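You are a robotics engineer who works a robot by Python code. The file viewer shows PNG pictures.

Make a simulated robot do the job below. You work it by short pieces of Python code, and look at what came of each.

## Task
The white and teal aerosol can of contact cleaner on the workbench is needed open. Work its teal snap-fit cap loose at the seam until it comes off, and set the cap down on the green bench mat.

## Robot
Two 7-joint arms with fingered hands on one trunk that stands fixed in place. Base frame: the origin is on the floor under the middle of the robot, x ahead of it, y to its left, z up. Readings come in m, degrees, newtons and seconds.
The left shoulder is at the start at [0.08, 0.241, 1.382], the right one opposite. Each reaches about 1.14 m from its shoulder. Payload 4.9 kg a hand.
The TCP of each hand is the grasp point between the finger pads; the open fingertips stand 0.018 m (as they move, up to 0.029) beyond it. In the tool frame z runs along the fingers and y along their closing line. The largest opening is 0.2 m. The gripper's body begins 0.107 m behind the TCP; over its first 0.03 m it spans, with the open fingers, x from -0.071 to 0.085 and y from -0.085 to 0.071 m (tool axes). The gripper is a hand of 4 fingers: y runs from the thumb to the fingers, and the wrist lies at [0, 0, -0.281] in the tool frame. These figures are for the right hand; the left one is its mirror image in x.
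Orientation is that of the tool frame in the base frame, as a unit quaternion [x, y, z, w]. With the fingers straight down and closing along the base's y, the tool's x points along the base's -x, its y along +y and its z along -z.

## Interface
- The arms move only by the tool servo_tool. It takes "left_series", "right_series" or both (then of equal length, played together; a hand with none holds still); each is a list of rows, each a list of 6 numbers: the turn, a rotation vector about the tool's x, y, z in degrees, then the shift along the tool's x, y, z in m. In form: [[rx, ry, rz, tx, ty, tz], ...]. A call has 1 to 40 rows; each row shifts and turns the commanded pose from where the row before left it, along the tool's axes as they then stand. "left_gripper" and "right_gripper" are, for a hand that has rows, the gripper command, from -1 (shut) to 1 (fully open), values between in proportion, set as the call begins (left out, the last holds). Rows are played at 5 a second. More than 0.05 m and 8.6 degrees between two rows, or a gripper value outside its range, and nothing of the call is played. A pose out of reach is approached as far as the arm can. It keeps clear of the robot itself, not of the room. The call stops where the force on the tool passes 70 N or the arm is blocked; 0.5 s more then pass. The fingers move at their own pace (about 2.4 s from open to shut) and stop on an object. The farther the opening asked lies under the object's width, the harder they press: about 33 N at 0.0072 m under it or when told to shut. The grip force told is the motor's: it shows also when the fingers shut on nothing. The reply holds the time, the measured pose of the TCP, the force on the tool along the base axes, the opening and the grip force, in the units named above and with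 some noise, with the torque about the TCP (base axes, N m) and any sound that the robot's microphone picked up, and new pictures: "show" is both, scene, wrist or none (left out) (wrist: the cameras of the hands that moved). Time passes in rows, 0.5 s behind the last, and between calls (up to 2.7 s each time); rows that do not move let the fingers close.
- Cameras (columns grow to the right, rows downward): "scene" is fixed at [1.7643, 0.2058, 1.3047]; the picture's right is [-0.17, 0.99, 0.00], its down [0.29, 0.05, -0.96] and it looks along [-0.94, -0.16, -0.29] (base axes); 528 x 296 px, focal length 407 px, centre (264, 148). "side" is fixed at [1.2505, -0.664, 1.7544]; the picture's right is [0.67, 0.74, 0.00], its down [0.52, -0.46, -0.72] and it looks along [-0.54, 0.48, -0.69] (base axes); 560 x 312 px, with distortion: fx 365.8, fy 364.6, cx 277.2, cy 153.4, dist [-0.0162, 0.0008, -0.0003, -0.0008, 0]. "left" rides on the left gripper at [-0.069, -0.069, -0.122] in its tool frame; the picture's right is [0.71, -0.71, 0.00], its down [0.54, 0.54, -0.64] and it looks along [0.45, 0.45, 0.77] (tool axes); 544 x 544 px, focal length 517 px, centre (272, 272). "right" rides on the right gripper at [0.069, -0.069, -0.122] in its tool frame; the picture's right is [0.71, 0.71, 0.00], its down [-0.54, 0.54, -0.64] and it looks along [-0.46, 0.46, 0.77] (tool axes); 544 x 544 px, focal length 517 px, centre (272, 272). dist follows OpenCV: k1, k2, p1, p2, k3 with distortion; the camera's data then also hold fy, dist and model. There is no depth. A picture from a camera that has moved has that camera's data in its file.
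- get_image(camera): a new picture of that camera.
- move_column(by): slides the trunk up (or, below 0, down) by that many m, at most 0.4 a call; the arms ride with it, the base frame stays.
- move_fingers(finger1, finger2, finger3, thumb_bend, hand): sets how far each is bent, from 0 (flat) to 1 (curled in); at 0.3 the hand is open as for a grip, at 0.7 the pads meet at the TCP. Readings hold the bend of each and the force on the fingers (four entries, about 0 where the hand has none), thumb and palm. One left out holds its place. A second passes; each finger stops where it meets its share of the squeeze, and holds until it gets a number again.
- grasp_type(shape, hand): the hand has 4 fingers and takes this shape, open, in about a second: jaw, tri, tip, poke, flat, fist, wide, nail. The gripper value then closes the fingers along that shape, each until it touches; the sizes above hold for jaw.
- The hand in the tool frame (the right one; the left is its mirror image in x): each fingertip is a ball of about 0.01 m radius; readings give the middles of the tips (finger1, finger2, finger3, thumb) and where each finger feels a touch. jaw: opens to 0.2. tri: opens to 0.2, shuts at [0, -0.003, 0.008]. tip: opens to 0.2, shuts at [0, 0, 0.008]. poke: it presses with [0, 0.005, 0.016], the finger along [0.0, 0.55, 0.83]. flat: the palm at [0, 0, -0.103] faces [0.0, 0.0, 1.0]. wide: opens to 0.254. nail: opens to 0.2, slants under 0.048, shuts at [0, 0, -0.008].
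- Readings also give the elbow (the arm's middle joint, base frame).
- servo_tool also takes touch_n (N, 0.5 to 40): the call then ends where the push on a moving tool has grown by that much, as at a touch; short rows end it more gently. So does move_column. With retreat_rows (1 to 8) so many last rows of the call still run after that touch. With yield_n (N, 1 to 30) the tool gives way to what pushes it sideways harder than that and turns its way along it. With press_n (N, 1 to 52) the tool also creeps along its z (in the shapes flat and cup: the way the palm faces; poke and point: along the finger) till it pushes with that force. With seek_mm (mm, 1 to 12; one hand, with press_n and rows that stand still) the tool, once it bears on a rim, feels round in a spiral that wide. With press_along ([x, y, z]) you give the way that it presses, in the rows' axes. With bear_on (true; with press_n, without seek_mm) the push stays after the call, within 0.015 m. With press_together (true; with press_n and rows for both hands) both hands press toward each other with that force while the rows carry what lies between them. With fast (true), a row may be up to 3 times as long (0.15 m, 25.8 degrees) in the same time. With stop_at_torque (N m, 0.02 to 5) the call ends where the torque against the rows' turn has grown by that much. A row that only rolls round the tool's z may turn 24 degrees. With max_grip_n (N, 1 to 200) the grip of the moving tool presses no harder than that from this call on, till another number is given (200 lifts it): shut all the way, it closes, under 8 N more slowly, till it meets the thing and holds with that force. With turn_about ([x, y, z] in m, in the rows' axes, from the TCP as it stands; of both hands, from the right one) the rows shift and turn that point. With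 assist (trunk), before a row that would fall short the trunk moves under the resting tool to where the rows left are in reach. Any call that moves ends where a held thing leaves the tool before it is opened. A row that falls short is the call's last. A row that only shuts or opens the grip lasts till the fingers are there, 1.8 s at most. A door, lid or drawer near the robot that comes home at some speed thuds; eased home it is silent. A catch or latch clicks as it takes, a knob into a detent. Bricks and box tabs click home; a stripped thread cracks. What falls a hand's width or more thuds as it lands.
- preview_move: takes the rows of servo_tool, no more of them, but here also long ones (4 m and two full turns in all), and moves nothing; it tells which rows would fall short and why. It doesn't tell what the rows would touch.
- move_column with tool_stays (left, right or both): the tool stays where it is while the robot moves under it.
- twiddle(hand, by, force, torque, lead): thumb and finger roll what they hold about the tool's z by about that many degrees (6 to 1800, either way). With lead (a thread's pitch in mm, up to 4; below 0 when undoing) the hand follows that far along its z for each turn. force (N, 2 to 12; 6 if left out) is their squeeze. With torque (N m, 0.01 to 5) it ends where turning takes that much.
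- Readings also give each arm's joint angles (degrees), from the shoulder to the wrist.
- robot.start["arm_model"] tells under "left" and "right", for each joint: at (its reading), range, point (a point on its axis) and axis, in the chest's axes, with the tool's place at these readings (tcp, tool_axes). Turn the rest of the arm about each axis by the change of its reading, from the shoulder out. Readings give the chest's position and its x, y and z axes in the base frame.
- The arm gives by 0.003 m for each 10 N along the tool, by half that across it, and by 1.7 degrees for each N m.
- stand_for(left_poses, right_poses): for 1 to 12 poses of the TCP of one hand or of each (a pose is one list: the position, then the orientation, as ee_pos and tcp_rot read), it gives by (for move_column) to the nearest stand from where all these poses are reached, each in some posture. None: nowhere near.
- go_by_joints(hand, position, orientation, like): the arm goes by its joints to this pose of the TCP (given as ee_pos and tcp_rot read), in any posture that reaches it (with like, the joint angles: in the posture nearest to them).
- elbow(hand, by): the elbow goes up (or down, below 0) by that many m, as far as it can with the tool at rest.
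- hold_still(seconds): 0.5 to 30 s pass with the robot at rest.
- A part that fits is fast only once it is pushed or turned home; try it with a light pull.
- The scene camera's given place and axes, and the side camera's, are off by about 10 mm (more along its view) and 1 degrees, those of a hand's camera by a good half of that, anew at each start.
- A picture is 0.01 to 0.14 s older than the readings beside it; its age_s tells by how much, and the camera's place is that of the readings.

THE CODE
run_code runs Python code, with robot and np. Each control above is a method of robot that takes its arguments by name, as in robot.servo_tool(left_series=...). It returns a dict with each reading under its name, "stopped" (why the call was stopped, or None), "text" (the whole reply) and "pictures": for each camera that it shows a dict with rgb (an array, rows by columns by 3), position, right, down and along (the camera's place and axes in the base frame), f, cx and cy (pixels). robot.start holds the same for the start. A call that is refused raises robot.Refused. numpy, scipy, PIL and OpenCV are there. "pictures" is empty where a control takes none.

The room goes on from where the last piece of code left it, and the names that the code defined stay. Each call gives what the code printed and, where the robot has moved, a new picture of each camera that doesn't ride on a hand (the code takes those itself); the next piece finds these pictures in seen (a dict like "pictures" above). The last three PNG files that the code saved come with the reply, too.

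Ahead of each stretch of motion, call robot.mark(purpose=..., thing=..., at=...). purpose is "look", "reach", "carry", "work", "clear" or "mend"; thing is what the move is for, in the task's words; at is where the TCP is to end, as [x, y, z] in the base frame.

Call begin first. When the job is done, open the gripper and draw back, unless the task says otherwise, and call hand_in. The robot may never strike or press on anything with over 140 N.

Request:
begin()

```text
The code runs in /workdir/runs/start0.
time_s: 0.0
left_ee_pos: [0.7156, 0.4043, 1.1838]
left_tcp_rot: [-0.001, 1.0, 0.0, -0.001]
left_wrist_force: [-0.1, -0.4, -0.6]
left_wrist_torque: [0.0, 0.01, -0.02]
left_gripper_width: 0.2
left_grasp_force: 0.0
left_shape: jaw
left_bend: [0.3, 0.3, 0.3, 0.3]
left_finger forces: [0.0, 0.0, 0.0, 0.0, 0.1, 0.1]
left_fingertips: [[-0.1108, -0.0006, 0.008], [0.0002, 0.1101, 0.008], [0.1101, 0.0006, 0.0075], [-0.0003, -0.1097, 0.0079]]
left_joint angles: [53.6, 76.9, -64.2, 92.4, 76.5, -115.4, 122.6]
left_elbow: [0.3699, 0.5727, 1.2996]
right_ee_pos: [0.5071, -0.5146, 1.2503]
right_tcp_rot: [0.0, 1.0, -0.001, -0.001]
right_wrist_force: [-0.1, 0.3, 0.9]
right_wrist_torque: [0.02, -0.02, 0.02]
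right_gripper_width: 0.1997
right_grasp_force: 0.0
right_shape: jaw
right_bend: [0.3, 0.3, 0.3, 0.3]
right_finger forces: [0.0, 0.1, 0.0, 0.1, 0.0, 0.0]
right_fingertips: [[0.1092, -0.0001, 0.0086], [-0.0004, 0.1086, 0.0082], [-0.1096, -0.0003, 0.0088], [-0.0002, -0.1104, 0.0077]]
right_joint angles: [-23.6, 102.1, 78.0, 116.3, 74.0, 95.2, -4.7]
right_elbow: [0.4971, -0.1027, 1.4832]
trunk travel left (down, up): [-0.4, 0.44]
chest position: [0.0063, 0.0006, 1.3814]
chest axes: [[1.0, -0.0002, -0.0049], [0.0002, 1.0, -0.0011], [0.0049, 0.0011, 1.0]]
at 0 s; pictures: scene, side
```

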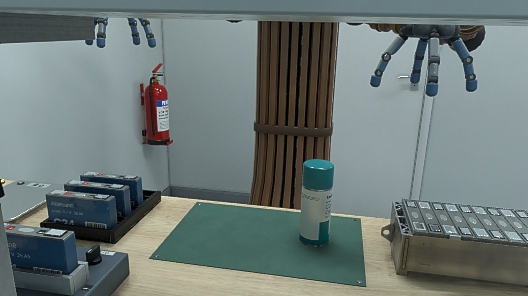

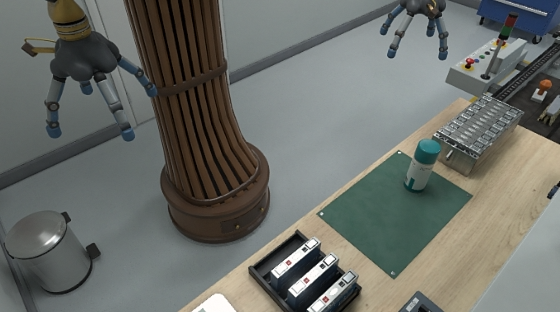

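```python
from PIL import Image
import json
print(robot.start.keys())
print(robot.start['arm_model'])
P={}
for c in ['scene','side','left','right']:
    r=robot.get_image(c)
    print(c,type(r), r.keys())
    P[c]=r
```

```text
dict_keys(['stopped', 'text', 'time_s', 'left_ee_pos', 'left_tcp_rot', 'left_wrist_force', 'left_wrist_torque', 'left_gripper_width', 'left_grasp_force', 'left_shape', 'left_bend', 'left_finger forces', 'left_fingertips', 'left_joint angles', 'left_elbow', 'right_ee_pos', 'right_tcp_rot', 'right_wrist_force', 'right_wrist_torque', 'right_gripper_width', 'right_grasp_force', 'right_shape', 'right_bend', 'right_finger forces', 'right_fingertips', 'right_joint angles', 'right_elbow', 'trunk travel left (down, up)', 'chest position', 'chest axes', 'pictures', 'arm_model'])
{'left': {'at': [53.59, 76.93, -64.23, 92.35, 76.47, -115.44, 122.63], 'range': [[-107.0, 107.0], [-66.0, 124.0], [-147.0, 147.0], [2.0, 147.0], [-164.0, 164.0], [-115.0, 115.0], [-172.0, 172.0]], 'point': [[0.0726, 0.2393, 0.1111], [0.0732, 0.2394, 0.0008], [0.1509, 0.3446, -0.0291], [0.3646, 0.5712, -0.081], [0.4898, 0.5384, -0.032], [0.7022, 0.4015, 0.0903], [0.7028, 0.4016, 0.0203]], 'axis': [[-0.0049, -0.0011, 1.0], [0.8048, -0.5936, 0.0033], [-0.5793, -0.7842, 0.2225], [0.2332, -0.421, -0.8766], [-0.7566, 0.4877, -0.4356], [-0.5394, -0.842, -0.0059], [-0.0088, -0.0014, 1.0]], 'slides': [False, False, False, False, False, False, False], 'tcp': [0.7046, 0.4019, -0.1904], 'tool_axes': [[-1.0, 0.0002, -0.0088], [0.0002, 1.0, 0.0014], [0.0088, 0.0014, -1.0]]}, 'right': {'at': [-23.6, 102.11, 77.97, 116.33, 74.0, 95.16, -4.73], 'range': [[-107.0, 107.0], [-66.0, 124.0], [-147.0, 147.0], [2.0, 147.0], [-164.0, 164.0], [-115.0, 115.0], [-172.0, 172.0]], 'point': [[0.0726, -0.2426, 0.1106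], [0.0732, -0.2425, 0.0002], [0.1932, -0.19, 0.029], [0.4879, -0.1053, 0.1047], [0.5166, -0.2387, 0.128], [0.4934, -0.5174, 0.1527], [0.494, -0.5173, 0.0828]], 'axis': [[0.0049, 0.0011, -1.0], [0.4004, -0.9163, 0.0009], [0.8949, 0.3913, 0.2146], [0.2761, -0.1078, -0.9551], [-0.0827, -0.9927, 0.0881], [0.9966, -0.0823, 0.0088], [0.0089, 0.0011, -1.0]], 'slides': [False, False, False, False, False, False, False], 'tcp': [0.4959, -0.5171, -0.128], 'tool_axes': [[-1.0, -0.0002, -0.0089], [-0.0002, 1.0, 0.0011], [0.0089, 0.0011, -1.0]]}}
Traceback (most recent call last):
  File "code1", line 8, in <module>
    r=robot.get_image(c)
TypeError: Robot.__getattr__.<locals>.call() takes 0 positional arguments but 1 was given
at 0 s; pictures: none, as the robot has not moved
```

```python
P={}
for c in ['scene','side','left','right']:
    r=robot.get_image(camera=c)
    print(c,type(r), r.keys())
    P[c]=r
print(robot.start['pictures'].keys())
```

```text
scene <class 'dict'> dict_keys(['stopped', 'text', 'taken', 'pictures'])
side <class 'dict'> dict_keys(['stopped', 'text', 'taken', 'pictures'])
left <class 'dict'> dict_keys(['stopped', 'text', 'taken', 'pictures'])
right <class 'dict'> dict_keys(['stopped', 'text', 'taken', 'pictures'])
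dict_keys(['scene', 'right', 'left', 'side'])
at 0 s; pictures: none, as the robot has not moved
```

```python
def getp(c):
    return robot.get_image(camera=c)['pictures'][c]
P={c:P[c]['pictures'][c] for c in P}
for c in P: print(c,{k:v for k,v in P[c].items() if k!='rgb'})
def crop(p,box,s,fn):
    im=Image.fromarray(np.asarray(p['rgb']).astype(np.uint8)).crop(box)
    im=im.resize((im.width*s,im.height*s),Image.BICUBIC); im.save(fn); return im
crop(P['scene'],(280,145,360,265),8,'a.png')
crop(P['side'],(385,125,465,205),10,'b.png')
Image.fromarray(np.hstack([P['left']['rgb'],P['right']['rgb']]).astype(np.uint8)).save('c.png')
```

```text
scene {'position': array([1.7643, 0.2058, 1.3047]), 'right': array([-0.1693,  0.9856,  0.    ]), 'down': array([ 0.2865,  0.0492, -0.9568]), 'along': array([-0.943 , -0.162 , -0.2907]), 'f': 406.6, 'cx': 264.0, 'cy': 148.0, 'age_s': 0.072}
side {'position': array([ 1.2505, -0.664 ,  1.7544]), 'right': array([0.6681, 0.7441, 0.    ]), 'down': array([ 0.5171, -0.4643, -0.719 ]), 'along': array([-0.535 ,  0.4804, -0.695 ]), 'f': 365.8, 'cx': 277.2, 'cy': 153.4, 'fy': 364.6, 'dist': array([-0.0162,  0.0008, -0.0003, -0.0008,  0.    ]), 'model': 'radial', 'age_s': 0.103}
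left {'position': array([0.785 , 0.3352, 1.3045]), 'right': array([-0.7068, -0.7074,  0.0013]), 'down': array([-0.5412,  0.5419,  0.643 ]), 'along': array([-0.4555,  0.4538, -0.7659]), 'f': 517.0, 'cx': 272.0, 'cy': 272.0, 'age_s': 0.033}
right {'position': array([ 0.4393, -0.5834,  1.3717]), 'right': array([-0.7074,  0.7068,  0.001 ]), 'down': array([0.5426, 0.5421, 0.6416]), 'along': array([ 0.453 ,  0.4544, -0.767 ]), 'f': 517.0, 'cx': 272.0, 'cy': 272.0, 'age_s': 0.015}
at 0 s; pictures: a.png, b.png, c.png
```

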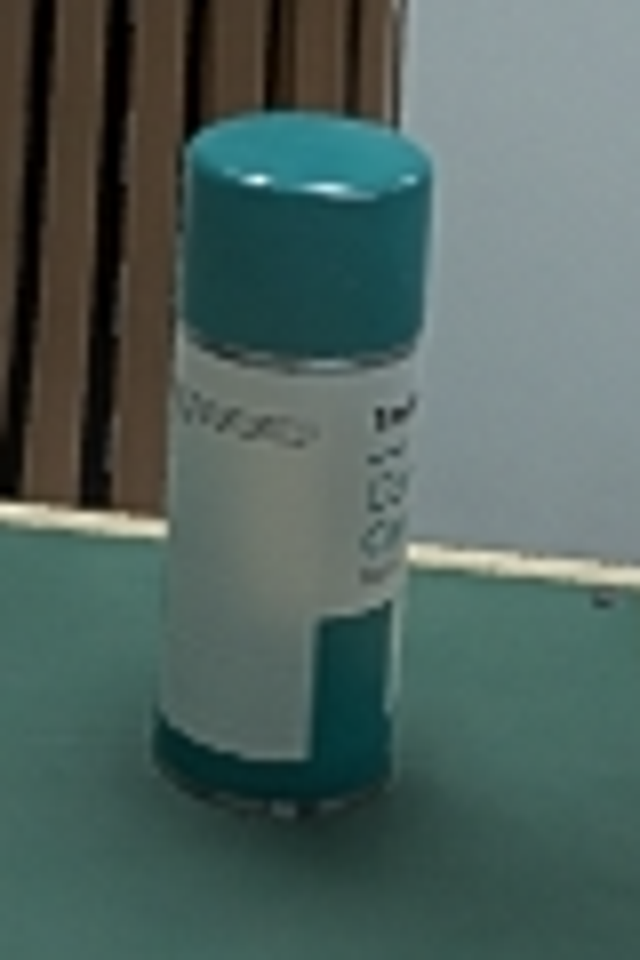

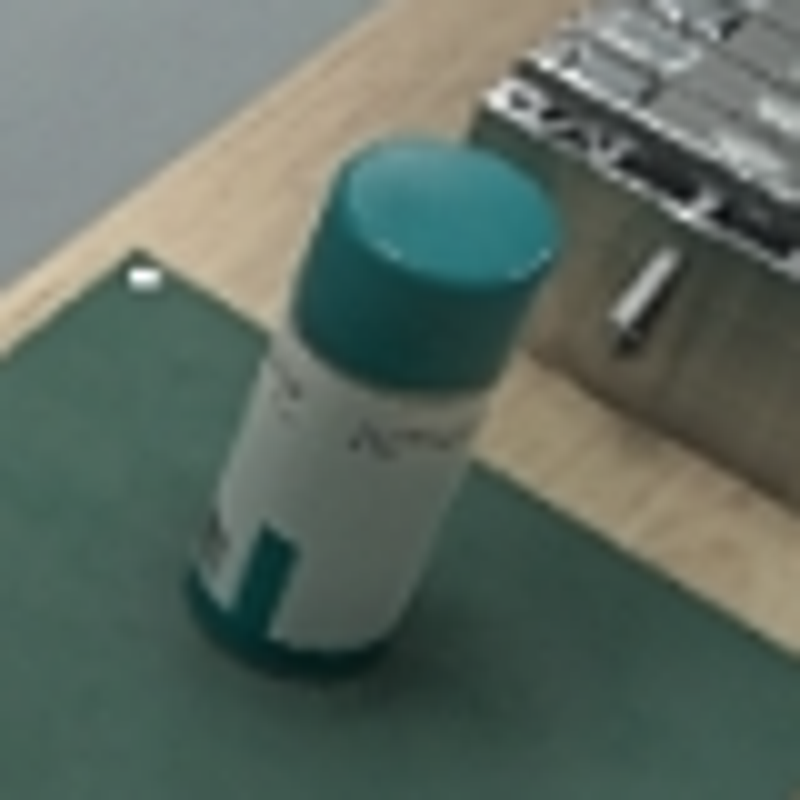

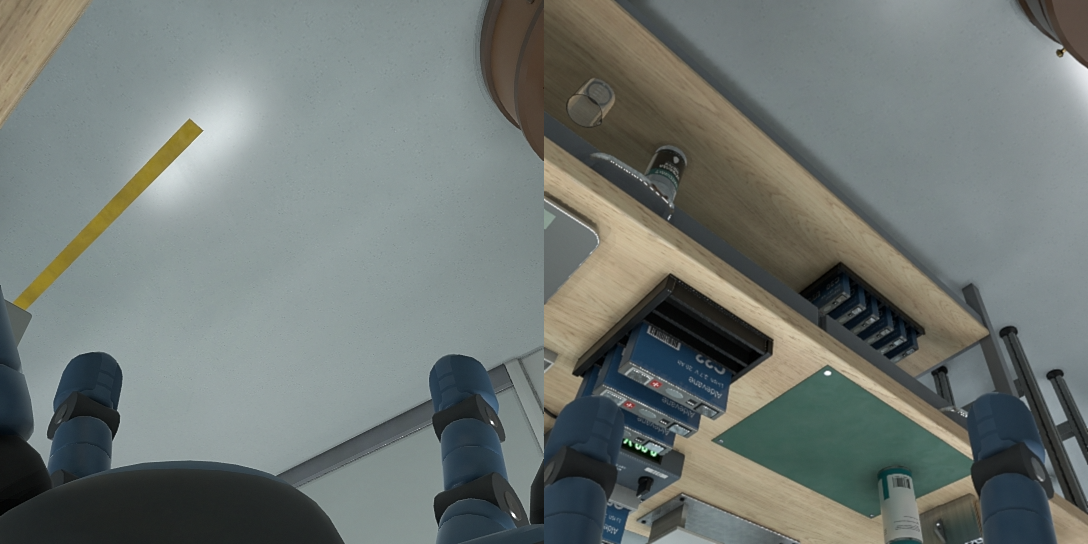

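```python
def ray(p,u,v):
    x=(u-p['cx'])/p['f']; y=(v-p['cy'])/p.get('fy',p['f'])
    if 'dist' in p:
        import cv2
        K=np.array([[p['f'],0,p['cx']],[0,p['fy'],p['cy']],[0,0,1]])
        x,y=cv2.undistortPoints(np.array([[[u,v]]],float),K,np.array(p['dist']))[0,0]
    d=x*np.array(p['right'])+y*np.array(p['down'])+np.array(p['along'])
    return np.array(p['position']),d/np.linalg.norm(d)
def tri(rays):
    A=np.zeros((3,3));b=np.zeros(3)
    for o,d in rays:
        M=np.eye(3)-np.outer(d,d);A+=M;b+=M@o
    X=np.linalg.solve(A,b)
    return X,[np.linalg.norm((np.eye(3)-np.outer(d,d))@(X-o)) for o,d in rays]
def proj(p,X):
    d=np.array(X)-p['position'];z=d@p['along']
    x=d@p['right']/z;y=d@p['down']/z
    if 'dist' in p:
        k=p['dist'];r2=x*x+y*y;s=1+k[0]*r2+k[1]*r2*r2
        x,y=x*s+2*k[2]*x*y+k[3]*(r2+2*x*x), y*s+k[2]*(r2+2*y*y)+2*k[3]*x*y
    return np.array([p['cx']+p['f']*x,p['cy']+p.get('fy',p['f'])*y])
def onz(p,u,v,z):
    o,d=ray(p,u,v);return o+d*(z-o[2])/d[2]
np.set_printoptions(precision=4,suppress=True)
print('top',tri([ray(P['scene'],280+310/8,145+152/8),ray(P['side'],385+450/10,125+208/10)]))
crop(P['scene'],(0,0,528,296),3,'a.png')
crop(P['side'],(0,0,560,312),3,'b.png')
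crop(P['right'],(150,340,450,544),4,'c.png')
```

```text
top (array([0.9698, 0.1841, 1.033 ]), [np.float64(0.0018806115164683107), np.float64(0.0018806115164682162)])
at 0 s; pictures: a.png, b.png, c.png
```

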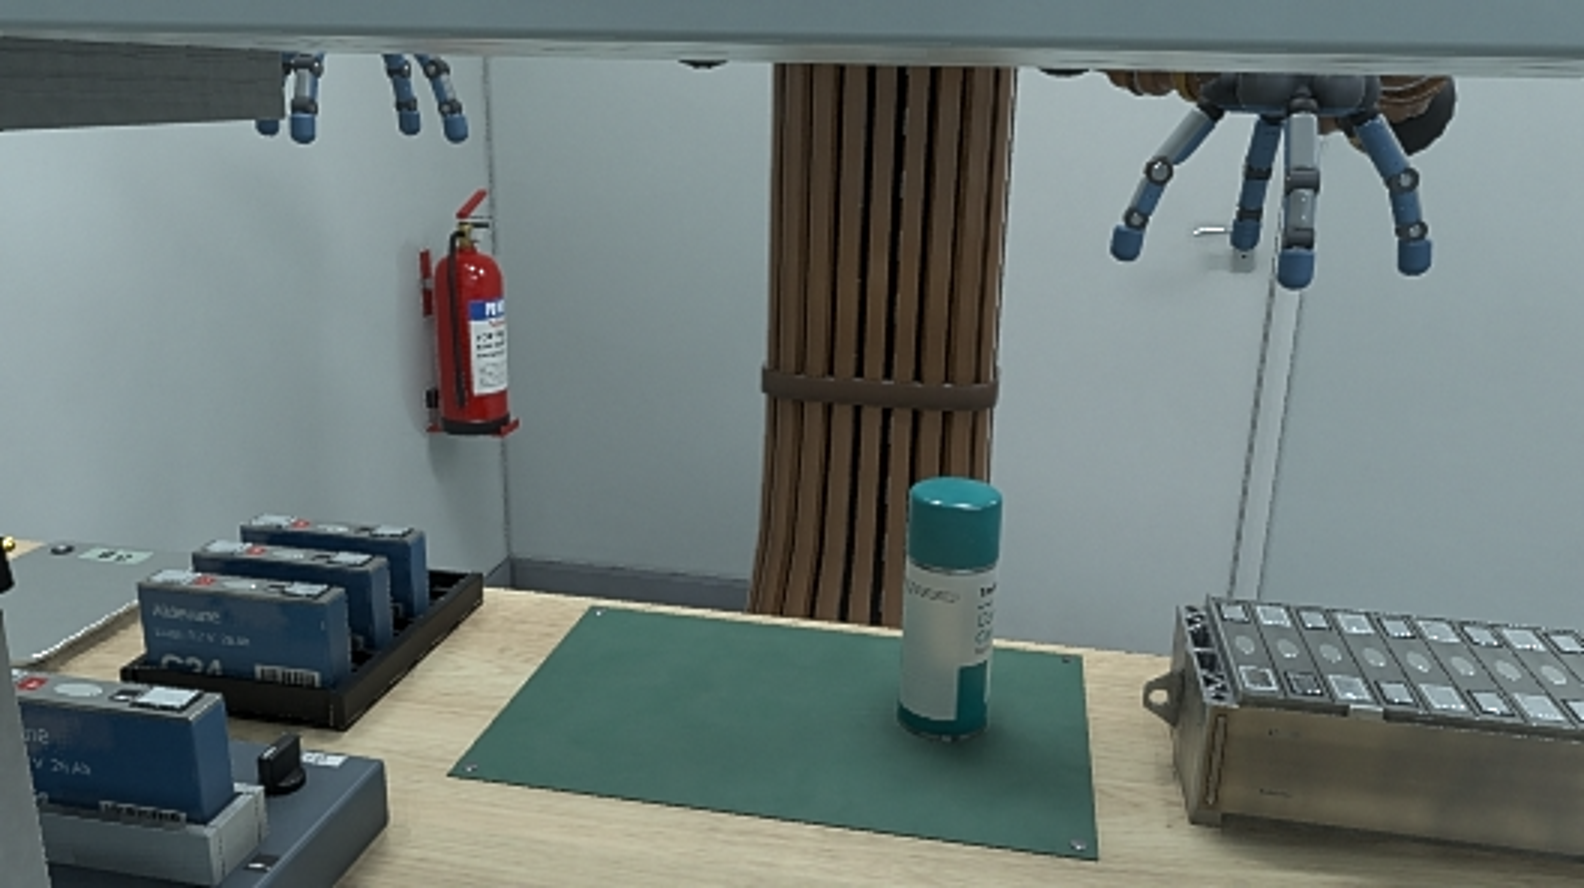

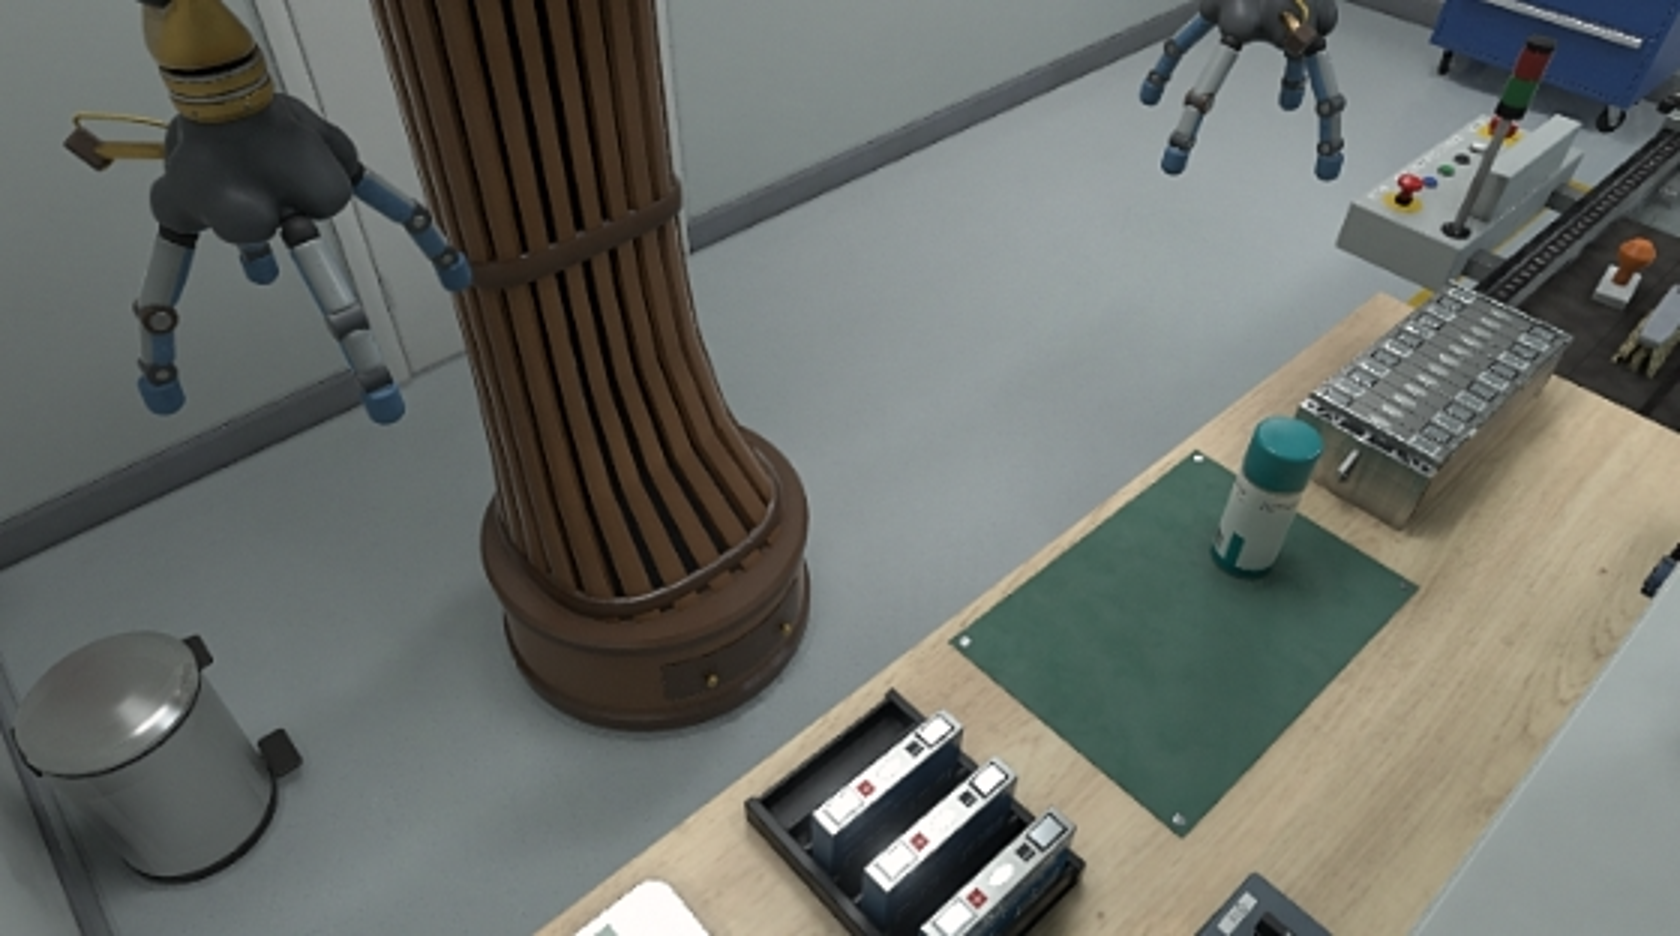

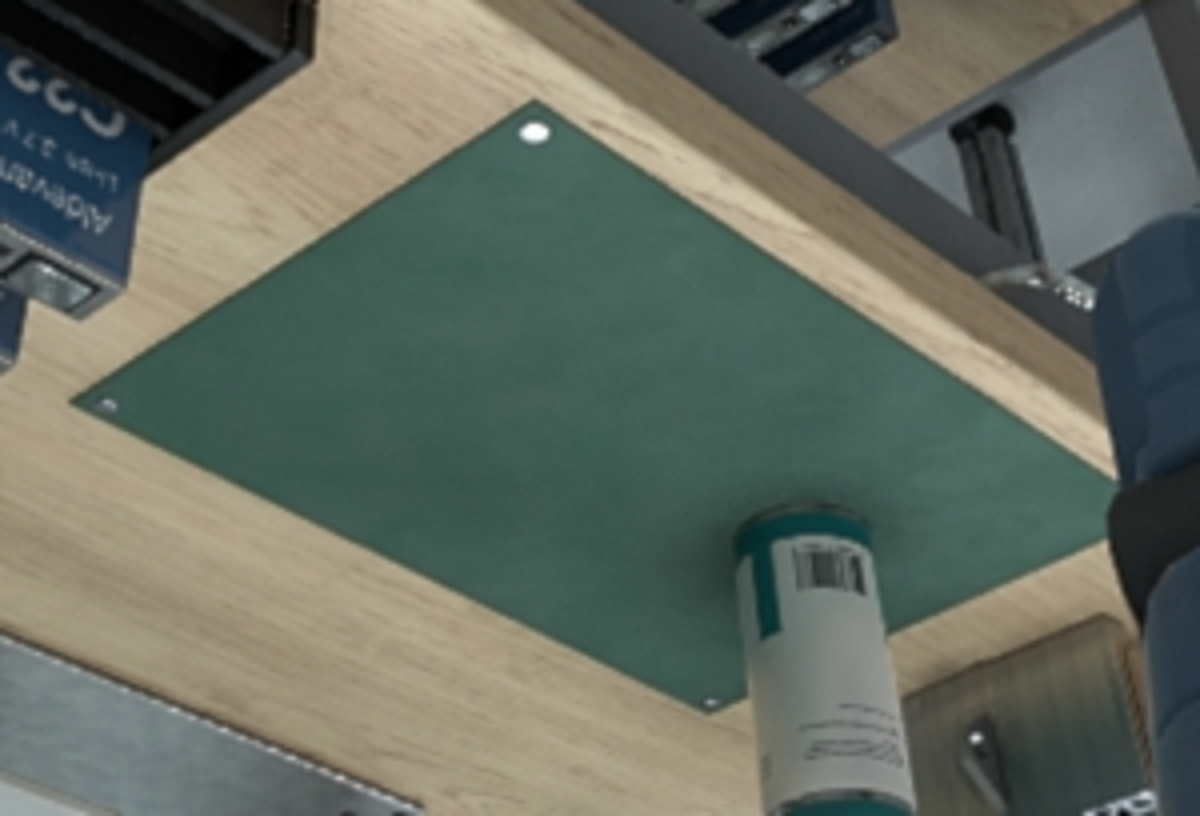

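```python
from scipy.spatial.transform import Rotation as Rot
S=robot.start
def pose(r,h): return np.array(r[h+'_ee_pos']),Rot.from_quat(r[h+'_tcp_rot']).as_matrix()
def tips(r,h):
    p,R=pose(r,h);return p+np.array(r[h+'_fingertips'])@R.T
for h in ['left','right']:
    T=tips(S,h);print(h,T)
    for c in ['scene','side']:
        print(c,[proj(P[c],t).round(1) for t in T])
def avg(c,n=8):
    ps=[getp(c) for i in range(n)]
    p=dict(ps[0]);p['rgb']=np.mean([q['rgb'] for q in ps],0);return p
A={c:avg(c) for c in ['scene','side','right']}
from PIL import ImageDraw
def cropg(p,box,s,fn=None,pts=()):
    im=Image.fromarray(np.clip(np.asarray(p['rgb']),0,255).astype(np.uint8)).crop(box)
    im=im.resize((im.width*s,im.height*s),Image.BICUBIC)
    d=ImageDraw.Draw(im)
    for q in pts:
        x,y=(q[0]-box[0])*s,(q[1]-box[1])*s
        d.ellipse([x-2,y-2,x+2,y+2],fill=(255,0,0))
    if fn: im.save(fn)
    return im
def stack(ims,fn):
    W=sum(i.width for i in ims);H=max(i.height for i in ims)
    o=Image.new('RGB',(W,H));x=0
    for i in ims:o.paste(i,(x,0));x+=i.width
    o.save(fn)
pl=lambda c,h:[proj(P[c],t) for t in tips(S,h)]
stack([cropg(A['scene'],(75,10,175,110),7,pts=pl('scene','right')),cropg(A['scene'],(360,10,490,110),7,pts=pl('scene','left'))],'a.png')
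stack([cropg(A['side'],(35,60,170,150),6,pts=pl('side','right')),cropg(A['side'],(370,0,460,90),7,pts=pl('side','left'))],'b.png')
```

```text
left [[0.8264 0.4039 1.1756]
 [0.7152 0.5144 1.1758]
 [0.6055 0.4047 1.1765]
 [0.7161 0.2946 1.1759]]
scene [array([425.8,  86.1]), array([464.5,  80.5]), array([409.3,  74.1]), array([370.5,  78.6])]
side [array([440.1,  58.4]), array([427.8,  35.4]), array([382.5,  33.9]), array([390.3,  56.7])]
right [[ 0.3979 -0.5147  1.2419]
 [ 0.5075 -0.406   1.2419]
 [ 0.6167 -0.5149  1.2413]
 [ 0.5073 -0.625   1.2428]]
scene [array([127.2,  43.2]), array([142.2,  45. ]), array([91.6, 46.6]), array([79.8, 44.1])]
side [array([88.1, 95.1]), array([150.5,  97.2]), array([128.5, 140.1]), array([ 56.6, 137.1])]
at 0 s; pictures: a.png, b.png
```

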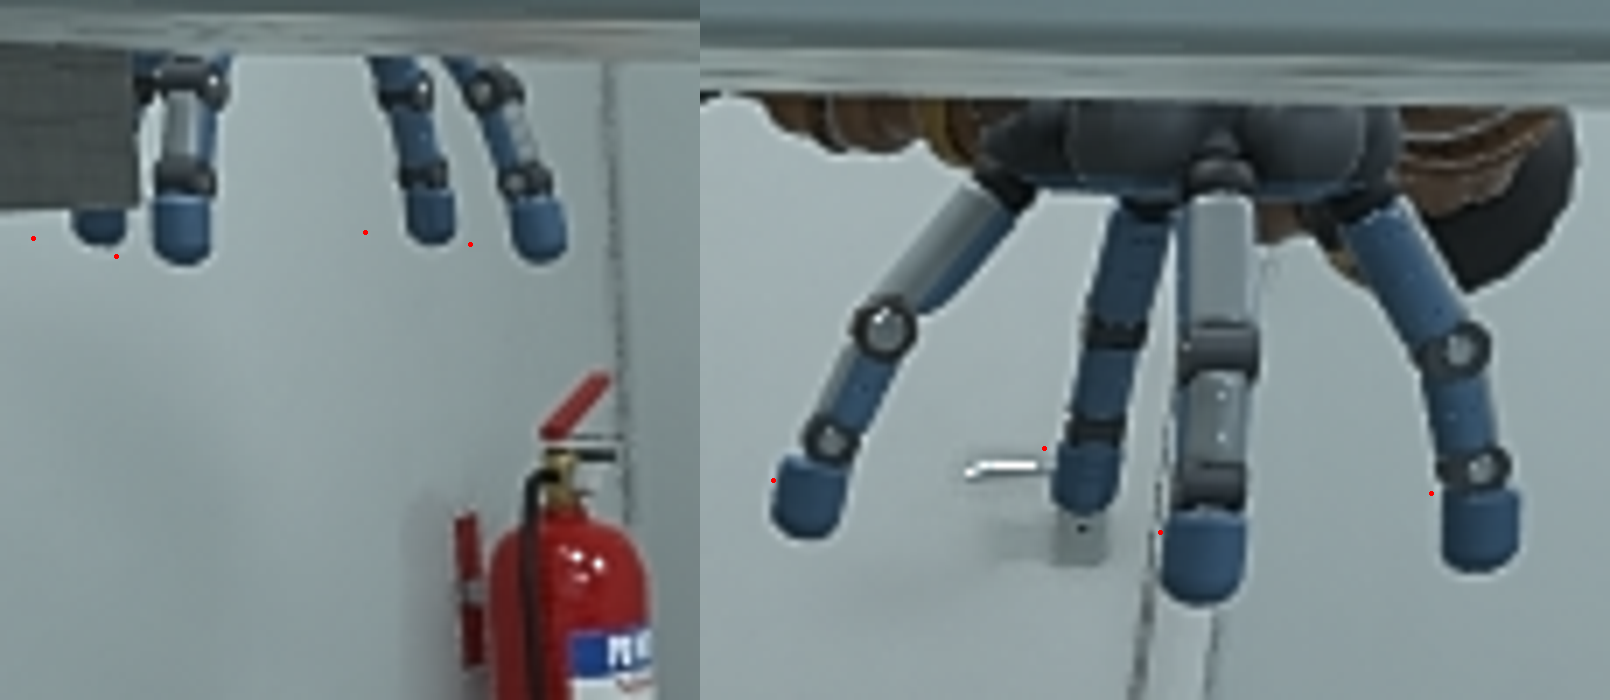

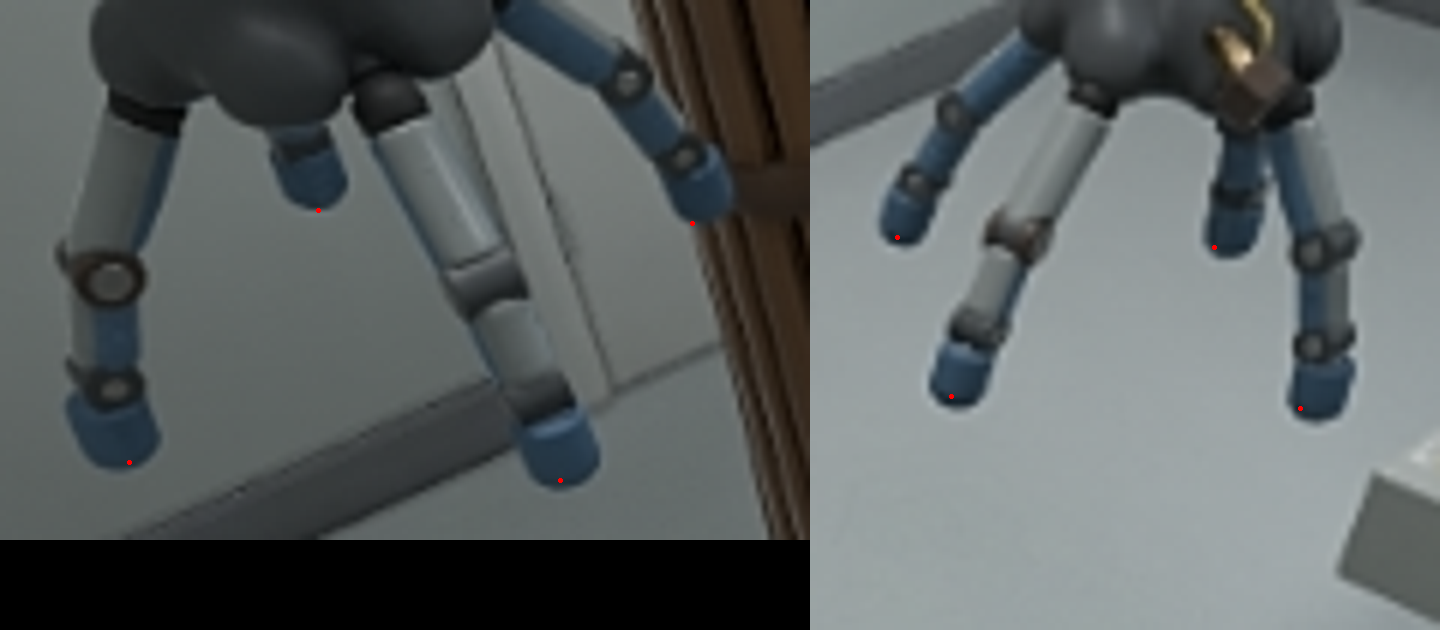

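```python
from scipy.optimize import least_squares
known=[]
TL,TR=tips(S,'left'),tips(S,'right')
for X,u in zip(TR,[(136.6,42.0),(152.1,44.6),(101.1,44.4),(89.3,41.9)]): known.append(('scene',X,u))
for X,u in zip(TL,[(432.0,91.8),(471.4,87.7),(415.1,80),(375.3,83)]): known.append(('scene',X,u))
for X,u in zip(TR,[(87.5,90.8),(152.2,93),(128.8,136.7),(54.5,133.3)]): known.append(('side',X,u))
for X,u in zip(TL,[(442.4,56.9),(430.1,33.9),(383.6,32.1),(391.1,55)]): known.append(('side',X,u))
obs={'A':{'scene':(593/3,605/3),'side':(948/3,641/3),'right':(150+535/4,340+98/4)},
'B':{'scene':(1082/3,656/3),'side':(1198/3,449/3)},
'C':{'scene':(1098/3,860/3),'side':(1419/3,587/3),'right':(150+707/4,340+715/4)},
'D':{'scene':(447/3,775/3),'side':(1182/3,838/3),'right':(150+68/4,340+402/4)},
'top':{'scene':(280+310/8,145+152/8),'side':(385+450/10,125+208/10)}}
def adj(p,x):
    q=dict(p);R=Rot.from_rotvec(x[3:6]).as_matrix()
    q['position']=p['position']+x[:3]
    for k in['right','down','along']:q[k]=R@p[k]
    return q
cams=['scene','side','right'];names=list(obs)
X0=[tri([ray(A[c],*u) for c,u in obs[n].items()])[0] for n in names]
def res(x):
    C={c:adj(A[c],x[6*i:6*i+6]) for i,c in enumerate(cams)}
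    X=x[18:].reshape(-1,3);r=[]
    for c,Y,u in known:r+=list((proj(C[c],Y)-u)/0.8)
    for n,Y in zip(names,X):
        for c,u in obs[n].items():r+=list((proj(C[c],Y)-u)/0.5)
    for i,c in enumerate(cams):
        s=0.55 if c=='right' else 1
        r+=list(x[6*i:6*i+3]/(0.01*s))+list(x[6*i+3:6*i+6]/(np.radians(0.8)*s))
    r+=list((X[:4,2]-X[:4,2].mean())/0.0005)
    return np.array(r)
sol=least_squares(res,np.r_[np.zeros(18),np.ravel(X0)])
print(sol.x[:18].reshape(3,6),sol.cost);print(dict(zip(names,sol.x[18:].reshape(-1,3))));print(sol.fun.round(1))
CX={c:sol.x[6*i:6*i+6] for i,c in enumerate(cams)}
C={c:adj(A[c],CX[c]) for c in cams}
```

```text
[[ 0.0072  0.0014  0.0042  0.0206  0.0053  0.0193]
 [-0.0062 -0.0019 -0.0058  0.0026 -0.0081  0.0021]
 [-0.0038  0.005  -0.0045  0.0027  0.0114  0.0026]] 14.656592756168967
{'A': array([ 0.8392, -0.1397,  0.8624]), 'B': array([0.8424, 0.279 , 0.8626]), 'C': array([1.1182, 0.2786, 0.8625]), 'D': array([ 1.1183, -0.1403,  0.8626]), 'top': array([0.9704, 0.1744, 1.0373])}
[-0.4  0.2 -1.3 -0.4  0.3  0.6  0.5  0.2 -0.6  0.6 -0.9 -0.3  0.6 -0.5
  1.7  0.3  0.2  0.2 -1.9  0.6 -0.5 -0.3  1.5 -0.4 -0.5 -0.  -0.6 -0.2
  0.8 -0.2  1.2 -0.3 -0.3 -0.4  0.2 -0.2  0.   0.1  0.3 -0.1 -0.3  0.6
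  0.1  0.  -0.3 -0.2 -0.3  0.1 -0.2 -0.   0.2  0.3  0.3 -0.3 -0.   0.
  0.  -0.   0.7  0.1  0.4  1.5  0.4  1.4 -0.6 -0.2 -0.6  0.2 -0.6  0.2
 -0.7  0.9 -0.8  0.3  1.5  0.3 -0.2  0.1 -0.   0.2]
at 0 s; pictures: none, as the robot has not moved
```

```python
def circ(c,r,z,n=36): return [np.array([c[0]+r*np.cos(a),c[1]+r*np.sin(a),z]) for a in np.linspace(0,2*np.pi,n,endpoint=False)]
can=np.array([0.9704,0.1744]);r0=0.031
pts=circ(can,r0,0.8625)+circ(can,r0,0.982)+circ(can,r0,1.035)
stack([cropg(C['scene'],(285,150,350,255),8,pts=[proj(C['scene'],x) for x in pts]),cropg(C['side'],(395,130,450,200),10,pts=[proj(C['side'],x) for x in pts]),cropg(C['right'],(320,455,390,544),8,pts=[proj(C['right'],x) for x in pts])],'a.png')
# battery module corners, shelf
for nm,a,b in [('mod near-right top',(1180/3,605/3),(1297/3,410/3)),('mod far-right bottom',(1192/3,822/3),(1398/3,526/3)),('mod far-right top',(1207/3,700/3),(1428/3,478/3))]:
    print(nm,tri([ray(C['scene'],*a),ray(C['side'],*b)]))
for u in [(1410,936),(1680,570)]:
    for z in [1.25,1.3,1.35,1.4]: print(u,z,onz(C['side'],u[0]/3,u[1]/3,z))
for u in [(0,50),(1580,75)]:
    for z in [1.29,1.3,1.302,1.305]: print(u,z,onz(C['scene'],u[0]/3,u[1]/3,z), ray(C['scene'],u[0]/3,u[1]/3)[1])
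```

```text
mod near-right top (array([0.9129, 0.3373, 0.9422]), [np.float64(0.0030347535395642404), np.float64(0.0030347535395643345)])
mod far-right bottom (array([1.0619, 0.3405, 0.8626]), [np.float64(0.0019908020140136985), np.float64(0.0019908020140138407)])
mod far-right top (array([1.0649, 0.3373, 0.947 ]), [np.float64(0.001631764659973557), np.float64(0.001631764659973596)])
(1410, 936) 1.25 [ 1.2711 -0.332   1.25  ]
(1410, 936) 1.3 [ 1.2684 -0.3655  1.3   ]
(1410, 936) 1.35 [ 1.2658 -0.399   1.35  ]
(1410, 936) 1.4 [ 1.2631 -0.4324  1.4   ]
(1680, 570) 1.25 [ 1.2732 -0.0029  1.25  ]
(1680, 570) 1.3 [ 1.2703 -0.0694  1.3   ]
(1680, 570) 1.35 [ 1.2674 -0.1359  1.35  ]
(1680, 570) 1.4 [ 1.2645 -0.2024  1.4   ]
(0, 50) 1.29 [4.5324 2.7443 1.29  ] [-0.7363 -0.6766  0.005 ]
(0, 50) 1.3 [3.0732 1.4034 1.3   ] [-0.7363 -0.6766  0.005 ]
(0, 50) 1.302 [2.7813 1.1352 1.302 ] [-0.7363 -0.6766  0.005 ]
(0, 50) 1.305 [2.3436 0.7329 1.305 ] [-0.7363 -0.6766  0.005 ]
(1580, 75) 1.29 [ 3.3143 -0.381   1.29  ] [-0.9343  0.3562  0.0115]
(1580, 75) 1.3 [ 2.4989 -0.0702  1.3   ] [-0.9343  0.3562  0.0115]
(1580, 75) 1.302 [ 2.3358 -0.008   1.302 ] [-0.9343  0.3562  0.0115]
(1580, 75) 1.305 [2.0912 0.0853 1.305 ] [-0.9343  0.3562  0.0115]
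at 0 s; pictures: a.png
```

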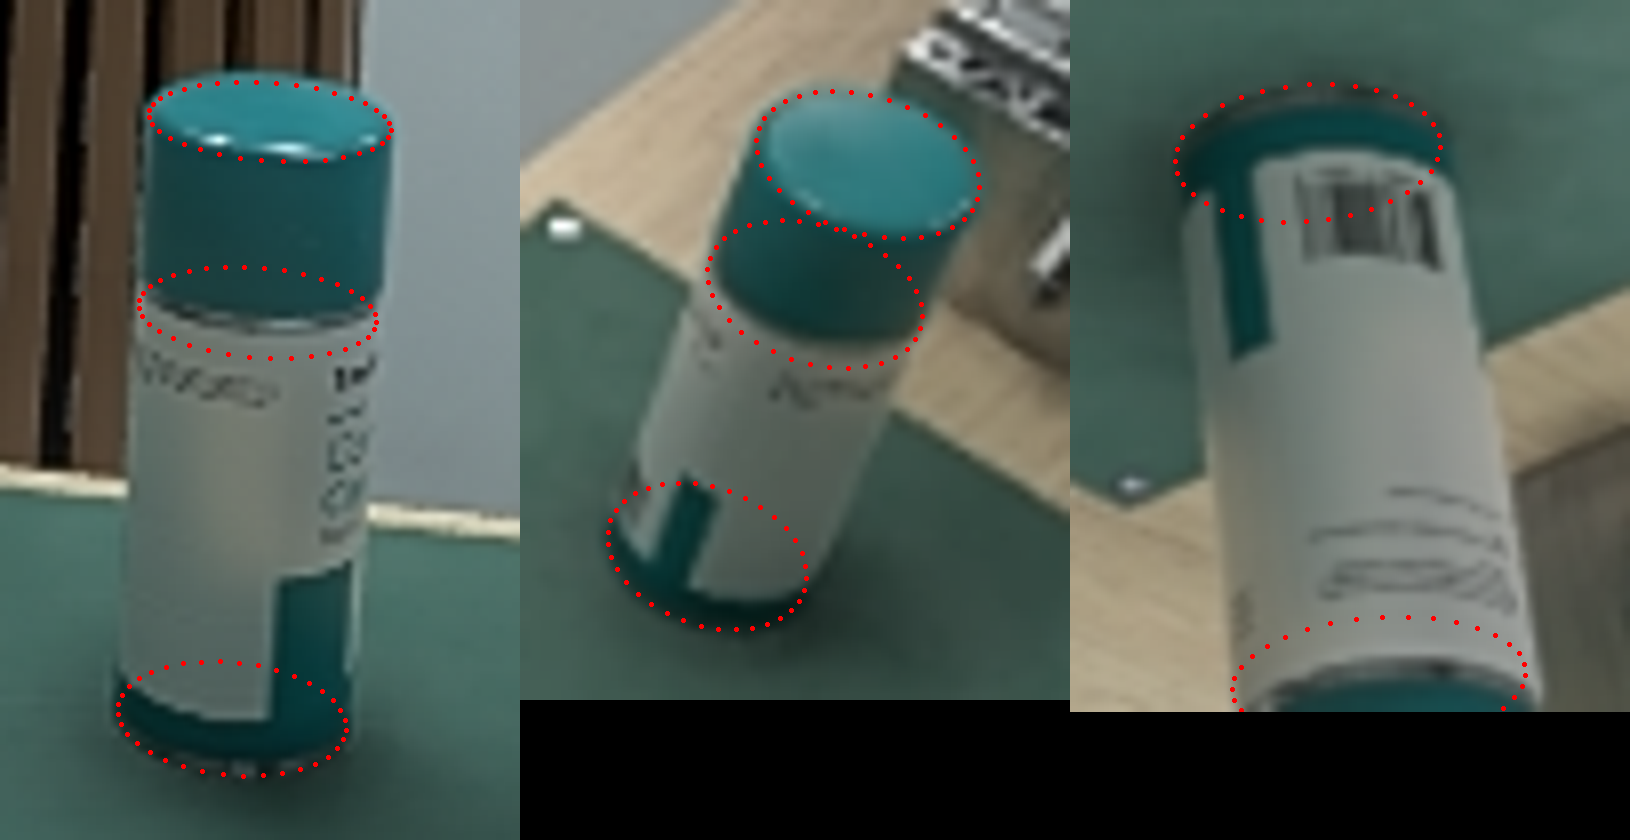

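```python
from scipy.spatial.transform import Slerp
can=np.array([0.9704,0.1750]);ZM=0.8625;ZS=0.992;ZT=1.039
def Rside(yaw,tilt,camside):
    y,t=np.radians([yaw,tilt])
    z=np.array([np.cos(y)*np.cos(t),np.sin(y)*np.cos(t),-np.sin(t)])
    left=np.array([-np.sin(y),np.cos(y),0])
    c=left*camside           # direction of (x - y)/sqrt2
    d=np.cross(z,c)          # (x + y)/sqrt2
    return np.column_stack([(c+d)/2**.5,(d-c)/2**.5,z])
Rdown=np.diag([-1.,1,-1])
def Rtop(yaw,tilt,tdir=-4):
    ax=np.array([np.sin(np.radians(tdir)),-np.cos(np.radians(tdir)),0])
    return Rot.from_rotvec(ax*np.radians(tilt)).as_matrix()@Rot.from_euler('z',yaw,degrees=True).as_matrix()@Rdown
def rows(p0,R0,poses):
    out=[]
    for p,R in poses:
        out.append([float(v) for v in np.r_[np.degrees(Rot.from_matrix(R0.T@R).as_rotvec()),R0.T@(p-p0)]]);p0,R0=p,R
    return out
def ease(n,k=0.75):
    t=np.arange(1,n+1)/n
    return (1-k)*t+k*(0.5-0.5*np.cos(np.pi*t))
def bez(ctrl,s):
    c=[np.array(x,float) for x in ctrl]
    while len(c)>1:c=[(1-s)*a+s*b for a,b in zip(c[:-1],c[1:])]
    return c[0]
def path(ctrl,R0,R1,n,rend=1.0,k=0.75):
    ss=np.linspace(0,1,200);pts=np.array([bez(ctrl,s) for s in ss]);L=np.r_[0,np.cumsum(np.linalg.norm(np.diff(pts,axis=0),axis=1))]+ss*1e-9
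    sl=Slerp([0,1],Rot.from_matrix([R0,R1]))
    return [(bez(ctrl,np.interp(e*L[-1],L,ss)),sl(min(1,e/rend)).as_matrix()) for e in ease(n,k)]
def mx(r):
    r=np.array(r);return np.linalg.norm(r[:,:3],axis=1).max().round(1),np.linalg.norm(r[:,3:],axis=1).max().round(3)
YAW=28
a=np.array([np.cos(np.radians(YAW)),np.sin(np.radians(YAW)),0])
pR0,RR0=pose(S,'right');pL0,RL0=pose(S,'left')
RL=Rtop(YAW,14);print(RL)
gR=np.r_[can,0.931]-0.004*a
gL=np.r_[can,1.019]-0.008*RL[:,2]
preR=gR-0.11*a+[0,0,0.035]
preL=gL+[-0.012,0,0.085]
for cs in [1,-1]:
    RR=Rside(YAW,11,cs)
    print(cs,np.degrees(Rot.from_matrix(RR0.T@RR).magnitude()))
    pr=path([pR0,preR-0.17*a+[0,0,0.07],preR],RR0,RR,26)+[(gR,RR)]
    pl_=path([pL0,preL+[-0.06,0.05,0.05],preL],RL0,RL,26)+[(gL,RL)]
    r=robot.preview_move(right_series=rows(pR0,RR0,pr),left_series=rows(pL0,RL0,pl_))
    print(mx(rows(pR0,RR0,pr[:-1])),r)
```

```text
[[-0.8578 -0.4538  0.2413]
 [-0.4712  0.8818 -0.0169]
 [-0.2052 -0.1282 -0.9703]]
1 125.45070412259292
(np.float64(6.9), np.float64(0.044)) {'stopped': None, 'text': 'right hand would fall short: row 21, 22, 23, 24, 25, 26, 27 (row 21: joint 3, 5 at its end (1 is at the shoulder); short by 0.029 m and 5.0 degrees; another posture of the arm reaches the last pose; with assist the robot looks for a place from which the rows are in reach)\nleft fingertips at the last pose, as now bent (base frame): [[1.064, 0.225, 1.043], [0.92, 0.271, 1.006], [0.875, 0.122, 0.997], [1.019, 0.077, 1.034]]\nright fingertips at the last pose, as now bent (base frame): [[0.951, 0.251, 1.008], [1.023, 0.115, 1.008], [0.997, 0.102, 0.856], [0.925, 0.238, 0.856]]', 'right hand would fall short': 'row 21, 22, 23, 24, 25, 26, 27 (row 21: joint 3, 5 at its end (1 is at the shoulder); short by 0.029 m and 5.0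 degrees; another posture of the arm reaches the last pose; with assist the robot looks for a place from which the rows are in reach)', 'left fingertips at the last pose, as now bent (base frame)': [[1.064, 0.225, 1.043], [0.92, 0.271, 1.006], [0.875, 0.122, 0.997], [1.019, 0.077, 1.034]], 'right fingertips at the last pose, as now bent (base frame)': [[0.951, 0.251, 1.008], [1.023, 0.115, 1.008], [0.997, 0.102, 0.856], [0.925, 0.238, 0.856]], 'pictures': {}}
-1 103.40569597576541
(np.float64(5.7), np.float64(0.044)) {'stopped': None, 'text': 'right hand would fall short: row 17, 18, 19, 20, 21, 22, 23, 24, 25, 26, 27 (row 17: joint 5 at its end (1 is at the shoulder); short by 0.028 m and 4.0 degrees; another posture of the arm reaches the last pose; with assist the robot looks for a place from which the rows are in reach)\nleft fingertips at the last pose, as now bent (base frame): [[1.064, 0.225, 1.043], [0.92, 0.271, 1.006], [0.875, 0.122, 0.997], [1.019, 0.077, 1.034]]\nright fingertips at the last pose, as now bent (base frame): [[0.998, 0.102, 0.856], [0.926, 0.238, 0.856], [0.951, 0.251, 1.008], [1.024, 0.114, 1.008]]', 'right hand would fall short': 'row 17, 18, 19, 20, 21, 22, 23, 24, 25, 26, 27 (row 17: joint 5 at its end (1 is at the shoulder); short by 0.028 m and 4.0 degrees; another posture of the arm reaches the last pose; with assist the robot looks for a place from which the rows are in reach)', 'left fingertips at the last pose, as now bent (base frame)': [[1.064, 0.225, 1.043], [0.92, 0.271, 1.006], [0.875, 0.122, 0.997], [1.019, 0.077, 1.034]], 'right fingertips at the last pose, as now bent (base frame)': [[0.998, 0.102, 0.856], [0.926, 0.238, 0.856], [0.951, 0.251, 1.008], [1.024, 0.114, 1.008]], 'pictures': {}}
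at 0 s; pictures: scene, side
```

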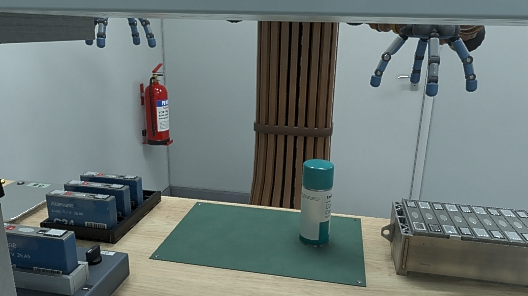

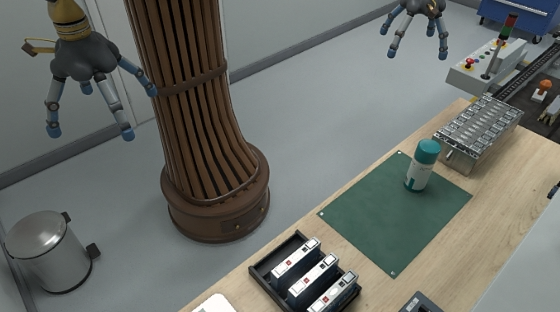

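```python
AM=S['arm_model']
def chest(r): return np.array(r['chest position']),np.array(r['chest axes']).T
CH=chest(S)
def fk(h,q,ch=None,full=False):
    ch=ch or CH;m=AM[h];R=np.eye(3);t=np.zeros(3);pts=[];axs=[]
    for i in range(7):
        p=np.array(m['point'][i]);ax=np.array(m['axis'][i]);ax=ax/np.linalg.norm(ax)
        pts.append(ch[0]+ch[1]@(R@p+t));axs.append(ch[1]@R@ax)
        Ri=Rot.from_rotvec(ax*np.radians(q[i]-m['at'][i])).as_matrix()
        t=R@(p-Ri@p)+t;R=R@Ri
    p=ch[0]+ch[1]@(R@np.array(m['tcp'])+t);Rt=ch[1]@R@np.array(m['tool_axes']).T
    return (p,Rt,np.array(pts),np.array(axs)) if full else (p,Rt)
for h in ['left','right']: print(fk(h,S[h+'_joint angles']),pose(S,h))
def ik(h,p,R,q0,ch=None,w=1e-4):
    rg=np.array(AM[h]['range']);q0=np.clip(q0,rg[:,0]+.01,rg[:,1]-.01)
    def f(q):
        pp,RR=fk(h,q,ch);return np.r_[pp-p,0.3*Rot.from_matrix(RR@R.T).as_rotvec(),w*np.radians(q-q0)]
    s=least_squares(f,q0,bounds=(rg[:,0],rg[:,1]),max_nfev=60)
    return s.x,np.linalg.norm(s.fun[:6])
rng=np.random.default_rng(0)
for cs in [1,-1]:
    RR=Rside(YAW,11,cs);rg=np.array(AM['right']['range']);out=[]
    for i in range(30):
        q,e=ik('right',gR,RR,rng.uniform(rg[:,0],rg[:,1]))
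        if e<1e-3: out.append((np.abs(q-S['right_joint angles']).max(),q))
    print(cs)
    for d,q in sorted(out,key=lambda x:x[0]):print(round(d),q.round(0),fk('right',q,full=True)[2][3].round(2))
```

```text
(array([0.71  , 0.4017, 1.1871]), array([[-1.    ,  0.0016,  0.0047],
       [ 0.0016,  1.    , -0.001 ],
       [-0.0047, -0.001 , -1.    ]])) (array([0.7156, 0.4043, 1.1838]), array([[-1.   , -0.002, -0.002],
       [-0.002,  1.   , -0.   ],
       [ 0.002,  0.   , -1.   ]]))
(array([ 0.5017, -0.5165,  1.2513]), array([[-1.    , -0.0001,  0.0036],
       [-0.0001,  1.    ,  0.001 ],
       [-0.0036,  0.001 , -1.    ]])) (array([ 0.5071, -0.5146,  1.2503]), array([[-1.   , -0.   , -0.002],
       [ 0.   ,  1.   , -0.002],
       [ 0.002, -0.002, -1.   ]]))
1
104 [-18.  36. -12.  52.   9.  -9.  43.] [ 0.36 -0.14  1.04]
105 [-25.  36.   2.  52.  27. -10.  16.] [ 0.35 -0.12  1.04]
108 [-33.  36.  18.  52.  38. -13.  -5.] [ 0.34 -0.09  1.04]
108 [-10.  38. -30.  52. -17.  -9.  80.] [ 0.37 -0.17  1.05]
110 [-38.  38.  29.  52.  42. -15. -16.] [ 0.33 -0.07  1.05]
111 [-39.  38.  32.  52.  43. -16. -19.] [ 0.33 -0.07  1.05]
116 [ -7.  39. -38.  52. -26. -10.  95.] [ 0.38 -0.18  1.06]
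123 [-52.  51.  77.  52.  41. -28. -54.] [0.33 0.01 1.11]
127 [-53.  58.  91.  52.  37. -32. -65.] [0.34 0.04 1.14]
128 [-53.  58.  93.  52.  37. -33. -66.] [0.34 0.04 1.15]
132 [ -1.  43. -54.  52. 141.  13. -60.] [ 0.4  -0.2   1.07]
140 [ -39.   81.  147.   52.   12.  -45. -107.] [0.43 0.02 1.28]
145 [  3.  47. -67.  52. -44. -17. 136.] [ 0.42 -0.22  1.09]
158 [  5.  53. -80.  52. -45. -21. 149.] [ 0.44 -0.23  1.12]
204 [  -1.   74. -126.   52.  -32.  -36. -172.] [ 0.5  -0.2   1.23]
209 [ -46.   42.   49.   52. -135.   20.  147.] [ 0.32 -0.04  1.07]
210 [ -49.   45.   60.   52. -136.   23.  139.] [ 0.32 -0.02  1.08]
211 [ -40.   39.   34.   52. -137.   16.  159.] [ 0.33 -0.06  1.05]
222 [ -28.   36.    8.   52. -148.   11. -172.] [ 0.34 -0.11  1.04]
222 [ -28.   36.    8.   52. -148.   11. -172.] [ 0.34 -0.11  1.04]
222 [ -28.   36.    8.   52. -148.   11. -172.] [ 0.34 -0.11  1.04]
222 [ -28.   36.    8.   52. -148.   11. -172.] [ 0.34 -0.11  1.04]
231 [ -23.   36.   -2.   52. -157.   10. -157.] [ 0.35 -0.13  1.04]
238 [ -20.   36.   -7.   52. -164.    9. -147.] [ 0.35 -0.13  1.04]
-1
108 [-10.  38. -30.  52. 164.   9.  80.] [ 0.37 -0.17  1.05]
119 [ -5.  40. -41.  52. 150.  11. 101.] [ 0.39 -0.19  1.06]
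125 [-53.  54.  84.  52.  39. -30. 121.] [0.33 0.02 1.12]
128 [ -2.  42. -50.  52. -37. -12. -66.] [ 0.4  -0.2   1.07]
128 [-53.  58.  92.  52.  37. -33. 114.] [0.34 0.04 1.15]
130 [ -17.   36.  -13.   52.    8.   -9. -135.] [ 0.36 -0.14  1.04]
132 [ -1.  43. -54.  52. -39. -13. -59.] [ 0.4  -0.2   1.07]
135 [  0.  44. -57.  52. -41. -14. -56.] [ 0.41 -0.21  1.08]
136 [  0.  44. -58.  52. 139.  14. 125.] [ 0.41 -0.21  1.08]
136 [ -19.   36.  -11.   52.   12.   -9. -141.] [ 0.36 -0.14  1.04]
142 [ -20.   36.   -7.   52.   16.   -9. -147.] [ 0.35 -0.13  1.04]
145 [-48.  44.  58.  52.  44. -22. 140.] [ 0.32 -0.02  1.08]
150 [  4.  49. -72.  52. 135.  18. 141.] [ 0.43 -0.22  1.1 ]
156 [-43.  40.  43.  52.  45. -18. 152.] [ 0.33 -0.05  1.06]
159 [  5.  53. -81.  52. -45. -21. -30.] [ 0.44 -0.23  1.12]
161 [ -26.   36.    3.   52.   28.  -10. -165.] [ 0.35 -0.12  1.04]
167 [  5.  57. -89.  52. 136.  24. 157.] [ 0.46 -0.23  1.14]
169 [-38.  38.  29.  52.  42. -15. 164.] [ 0.33 -0.07  1.05]
170 [-37.  37.  28.  52.  42. -15. 165.] [ 0.33 -0.08  1.05]
185 [   4.   65. -107.   52.  141.   30.  172.] [ 0.48 -0.23  1.18]
223 [ -27.   36.    7.   52. -149.   11.    9.] [ 0.34 -0.11  1.04]
225 [  -9.   81. -147.   52.  -22.  -42.   24.] [ 0.51 -0.15  1.28]
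238 [ -20.   36.   -7.   52. -164.    9.   33.] [ 0.35 -0.13  1.04]
238 [ -20.   36.   -7.   52. -164.    9.   33.] [ 0.35 -0.13  1.04]
at 0 s; pictures: none, as the robot has not moved
```

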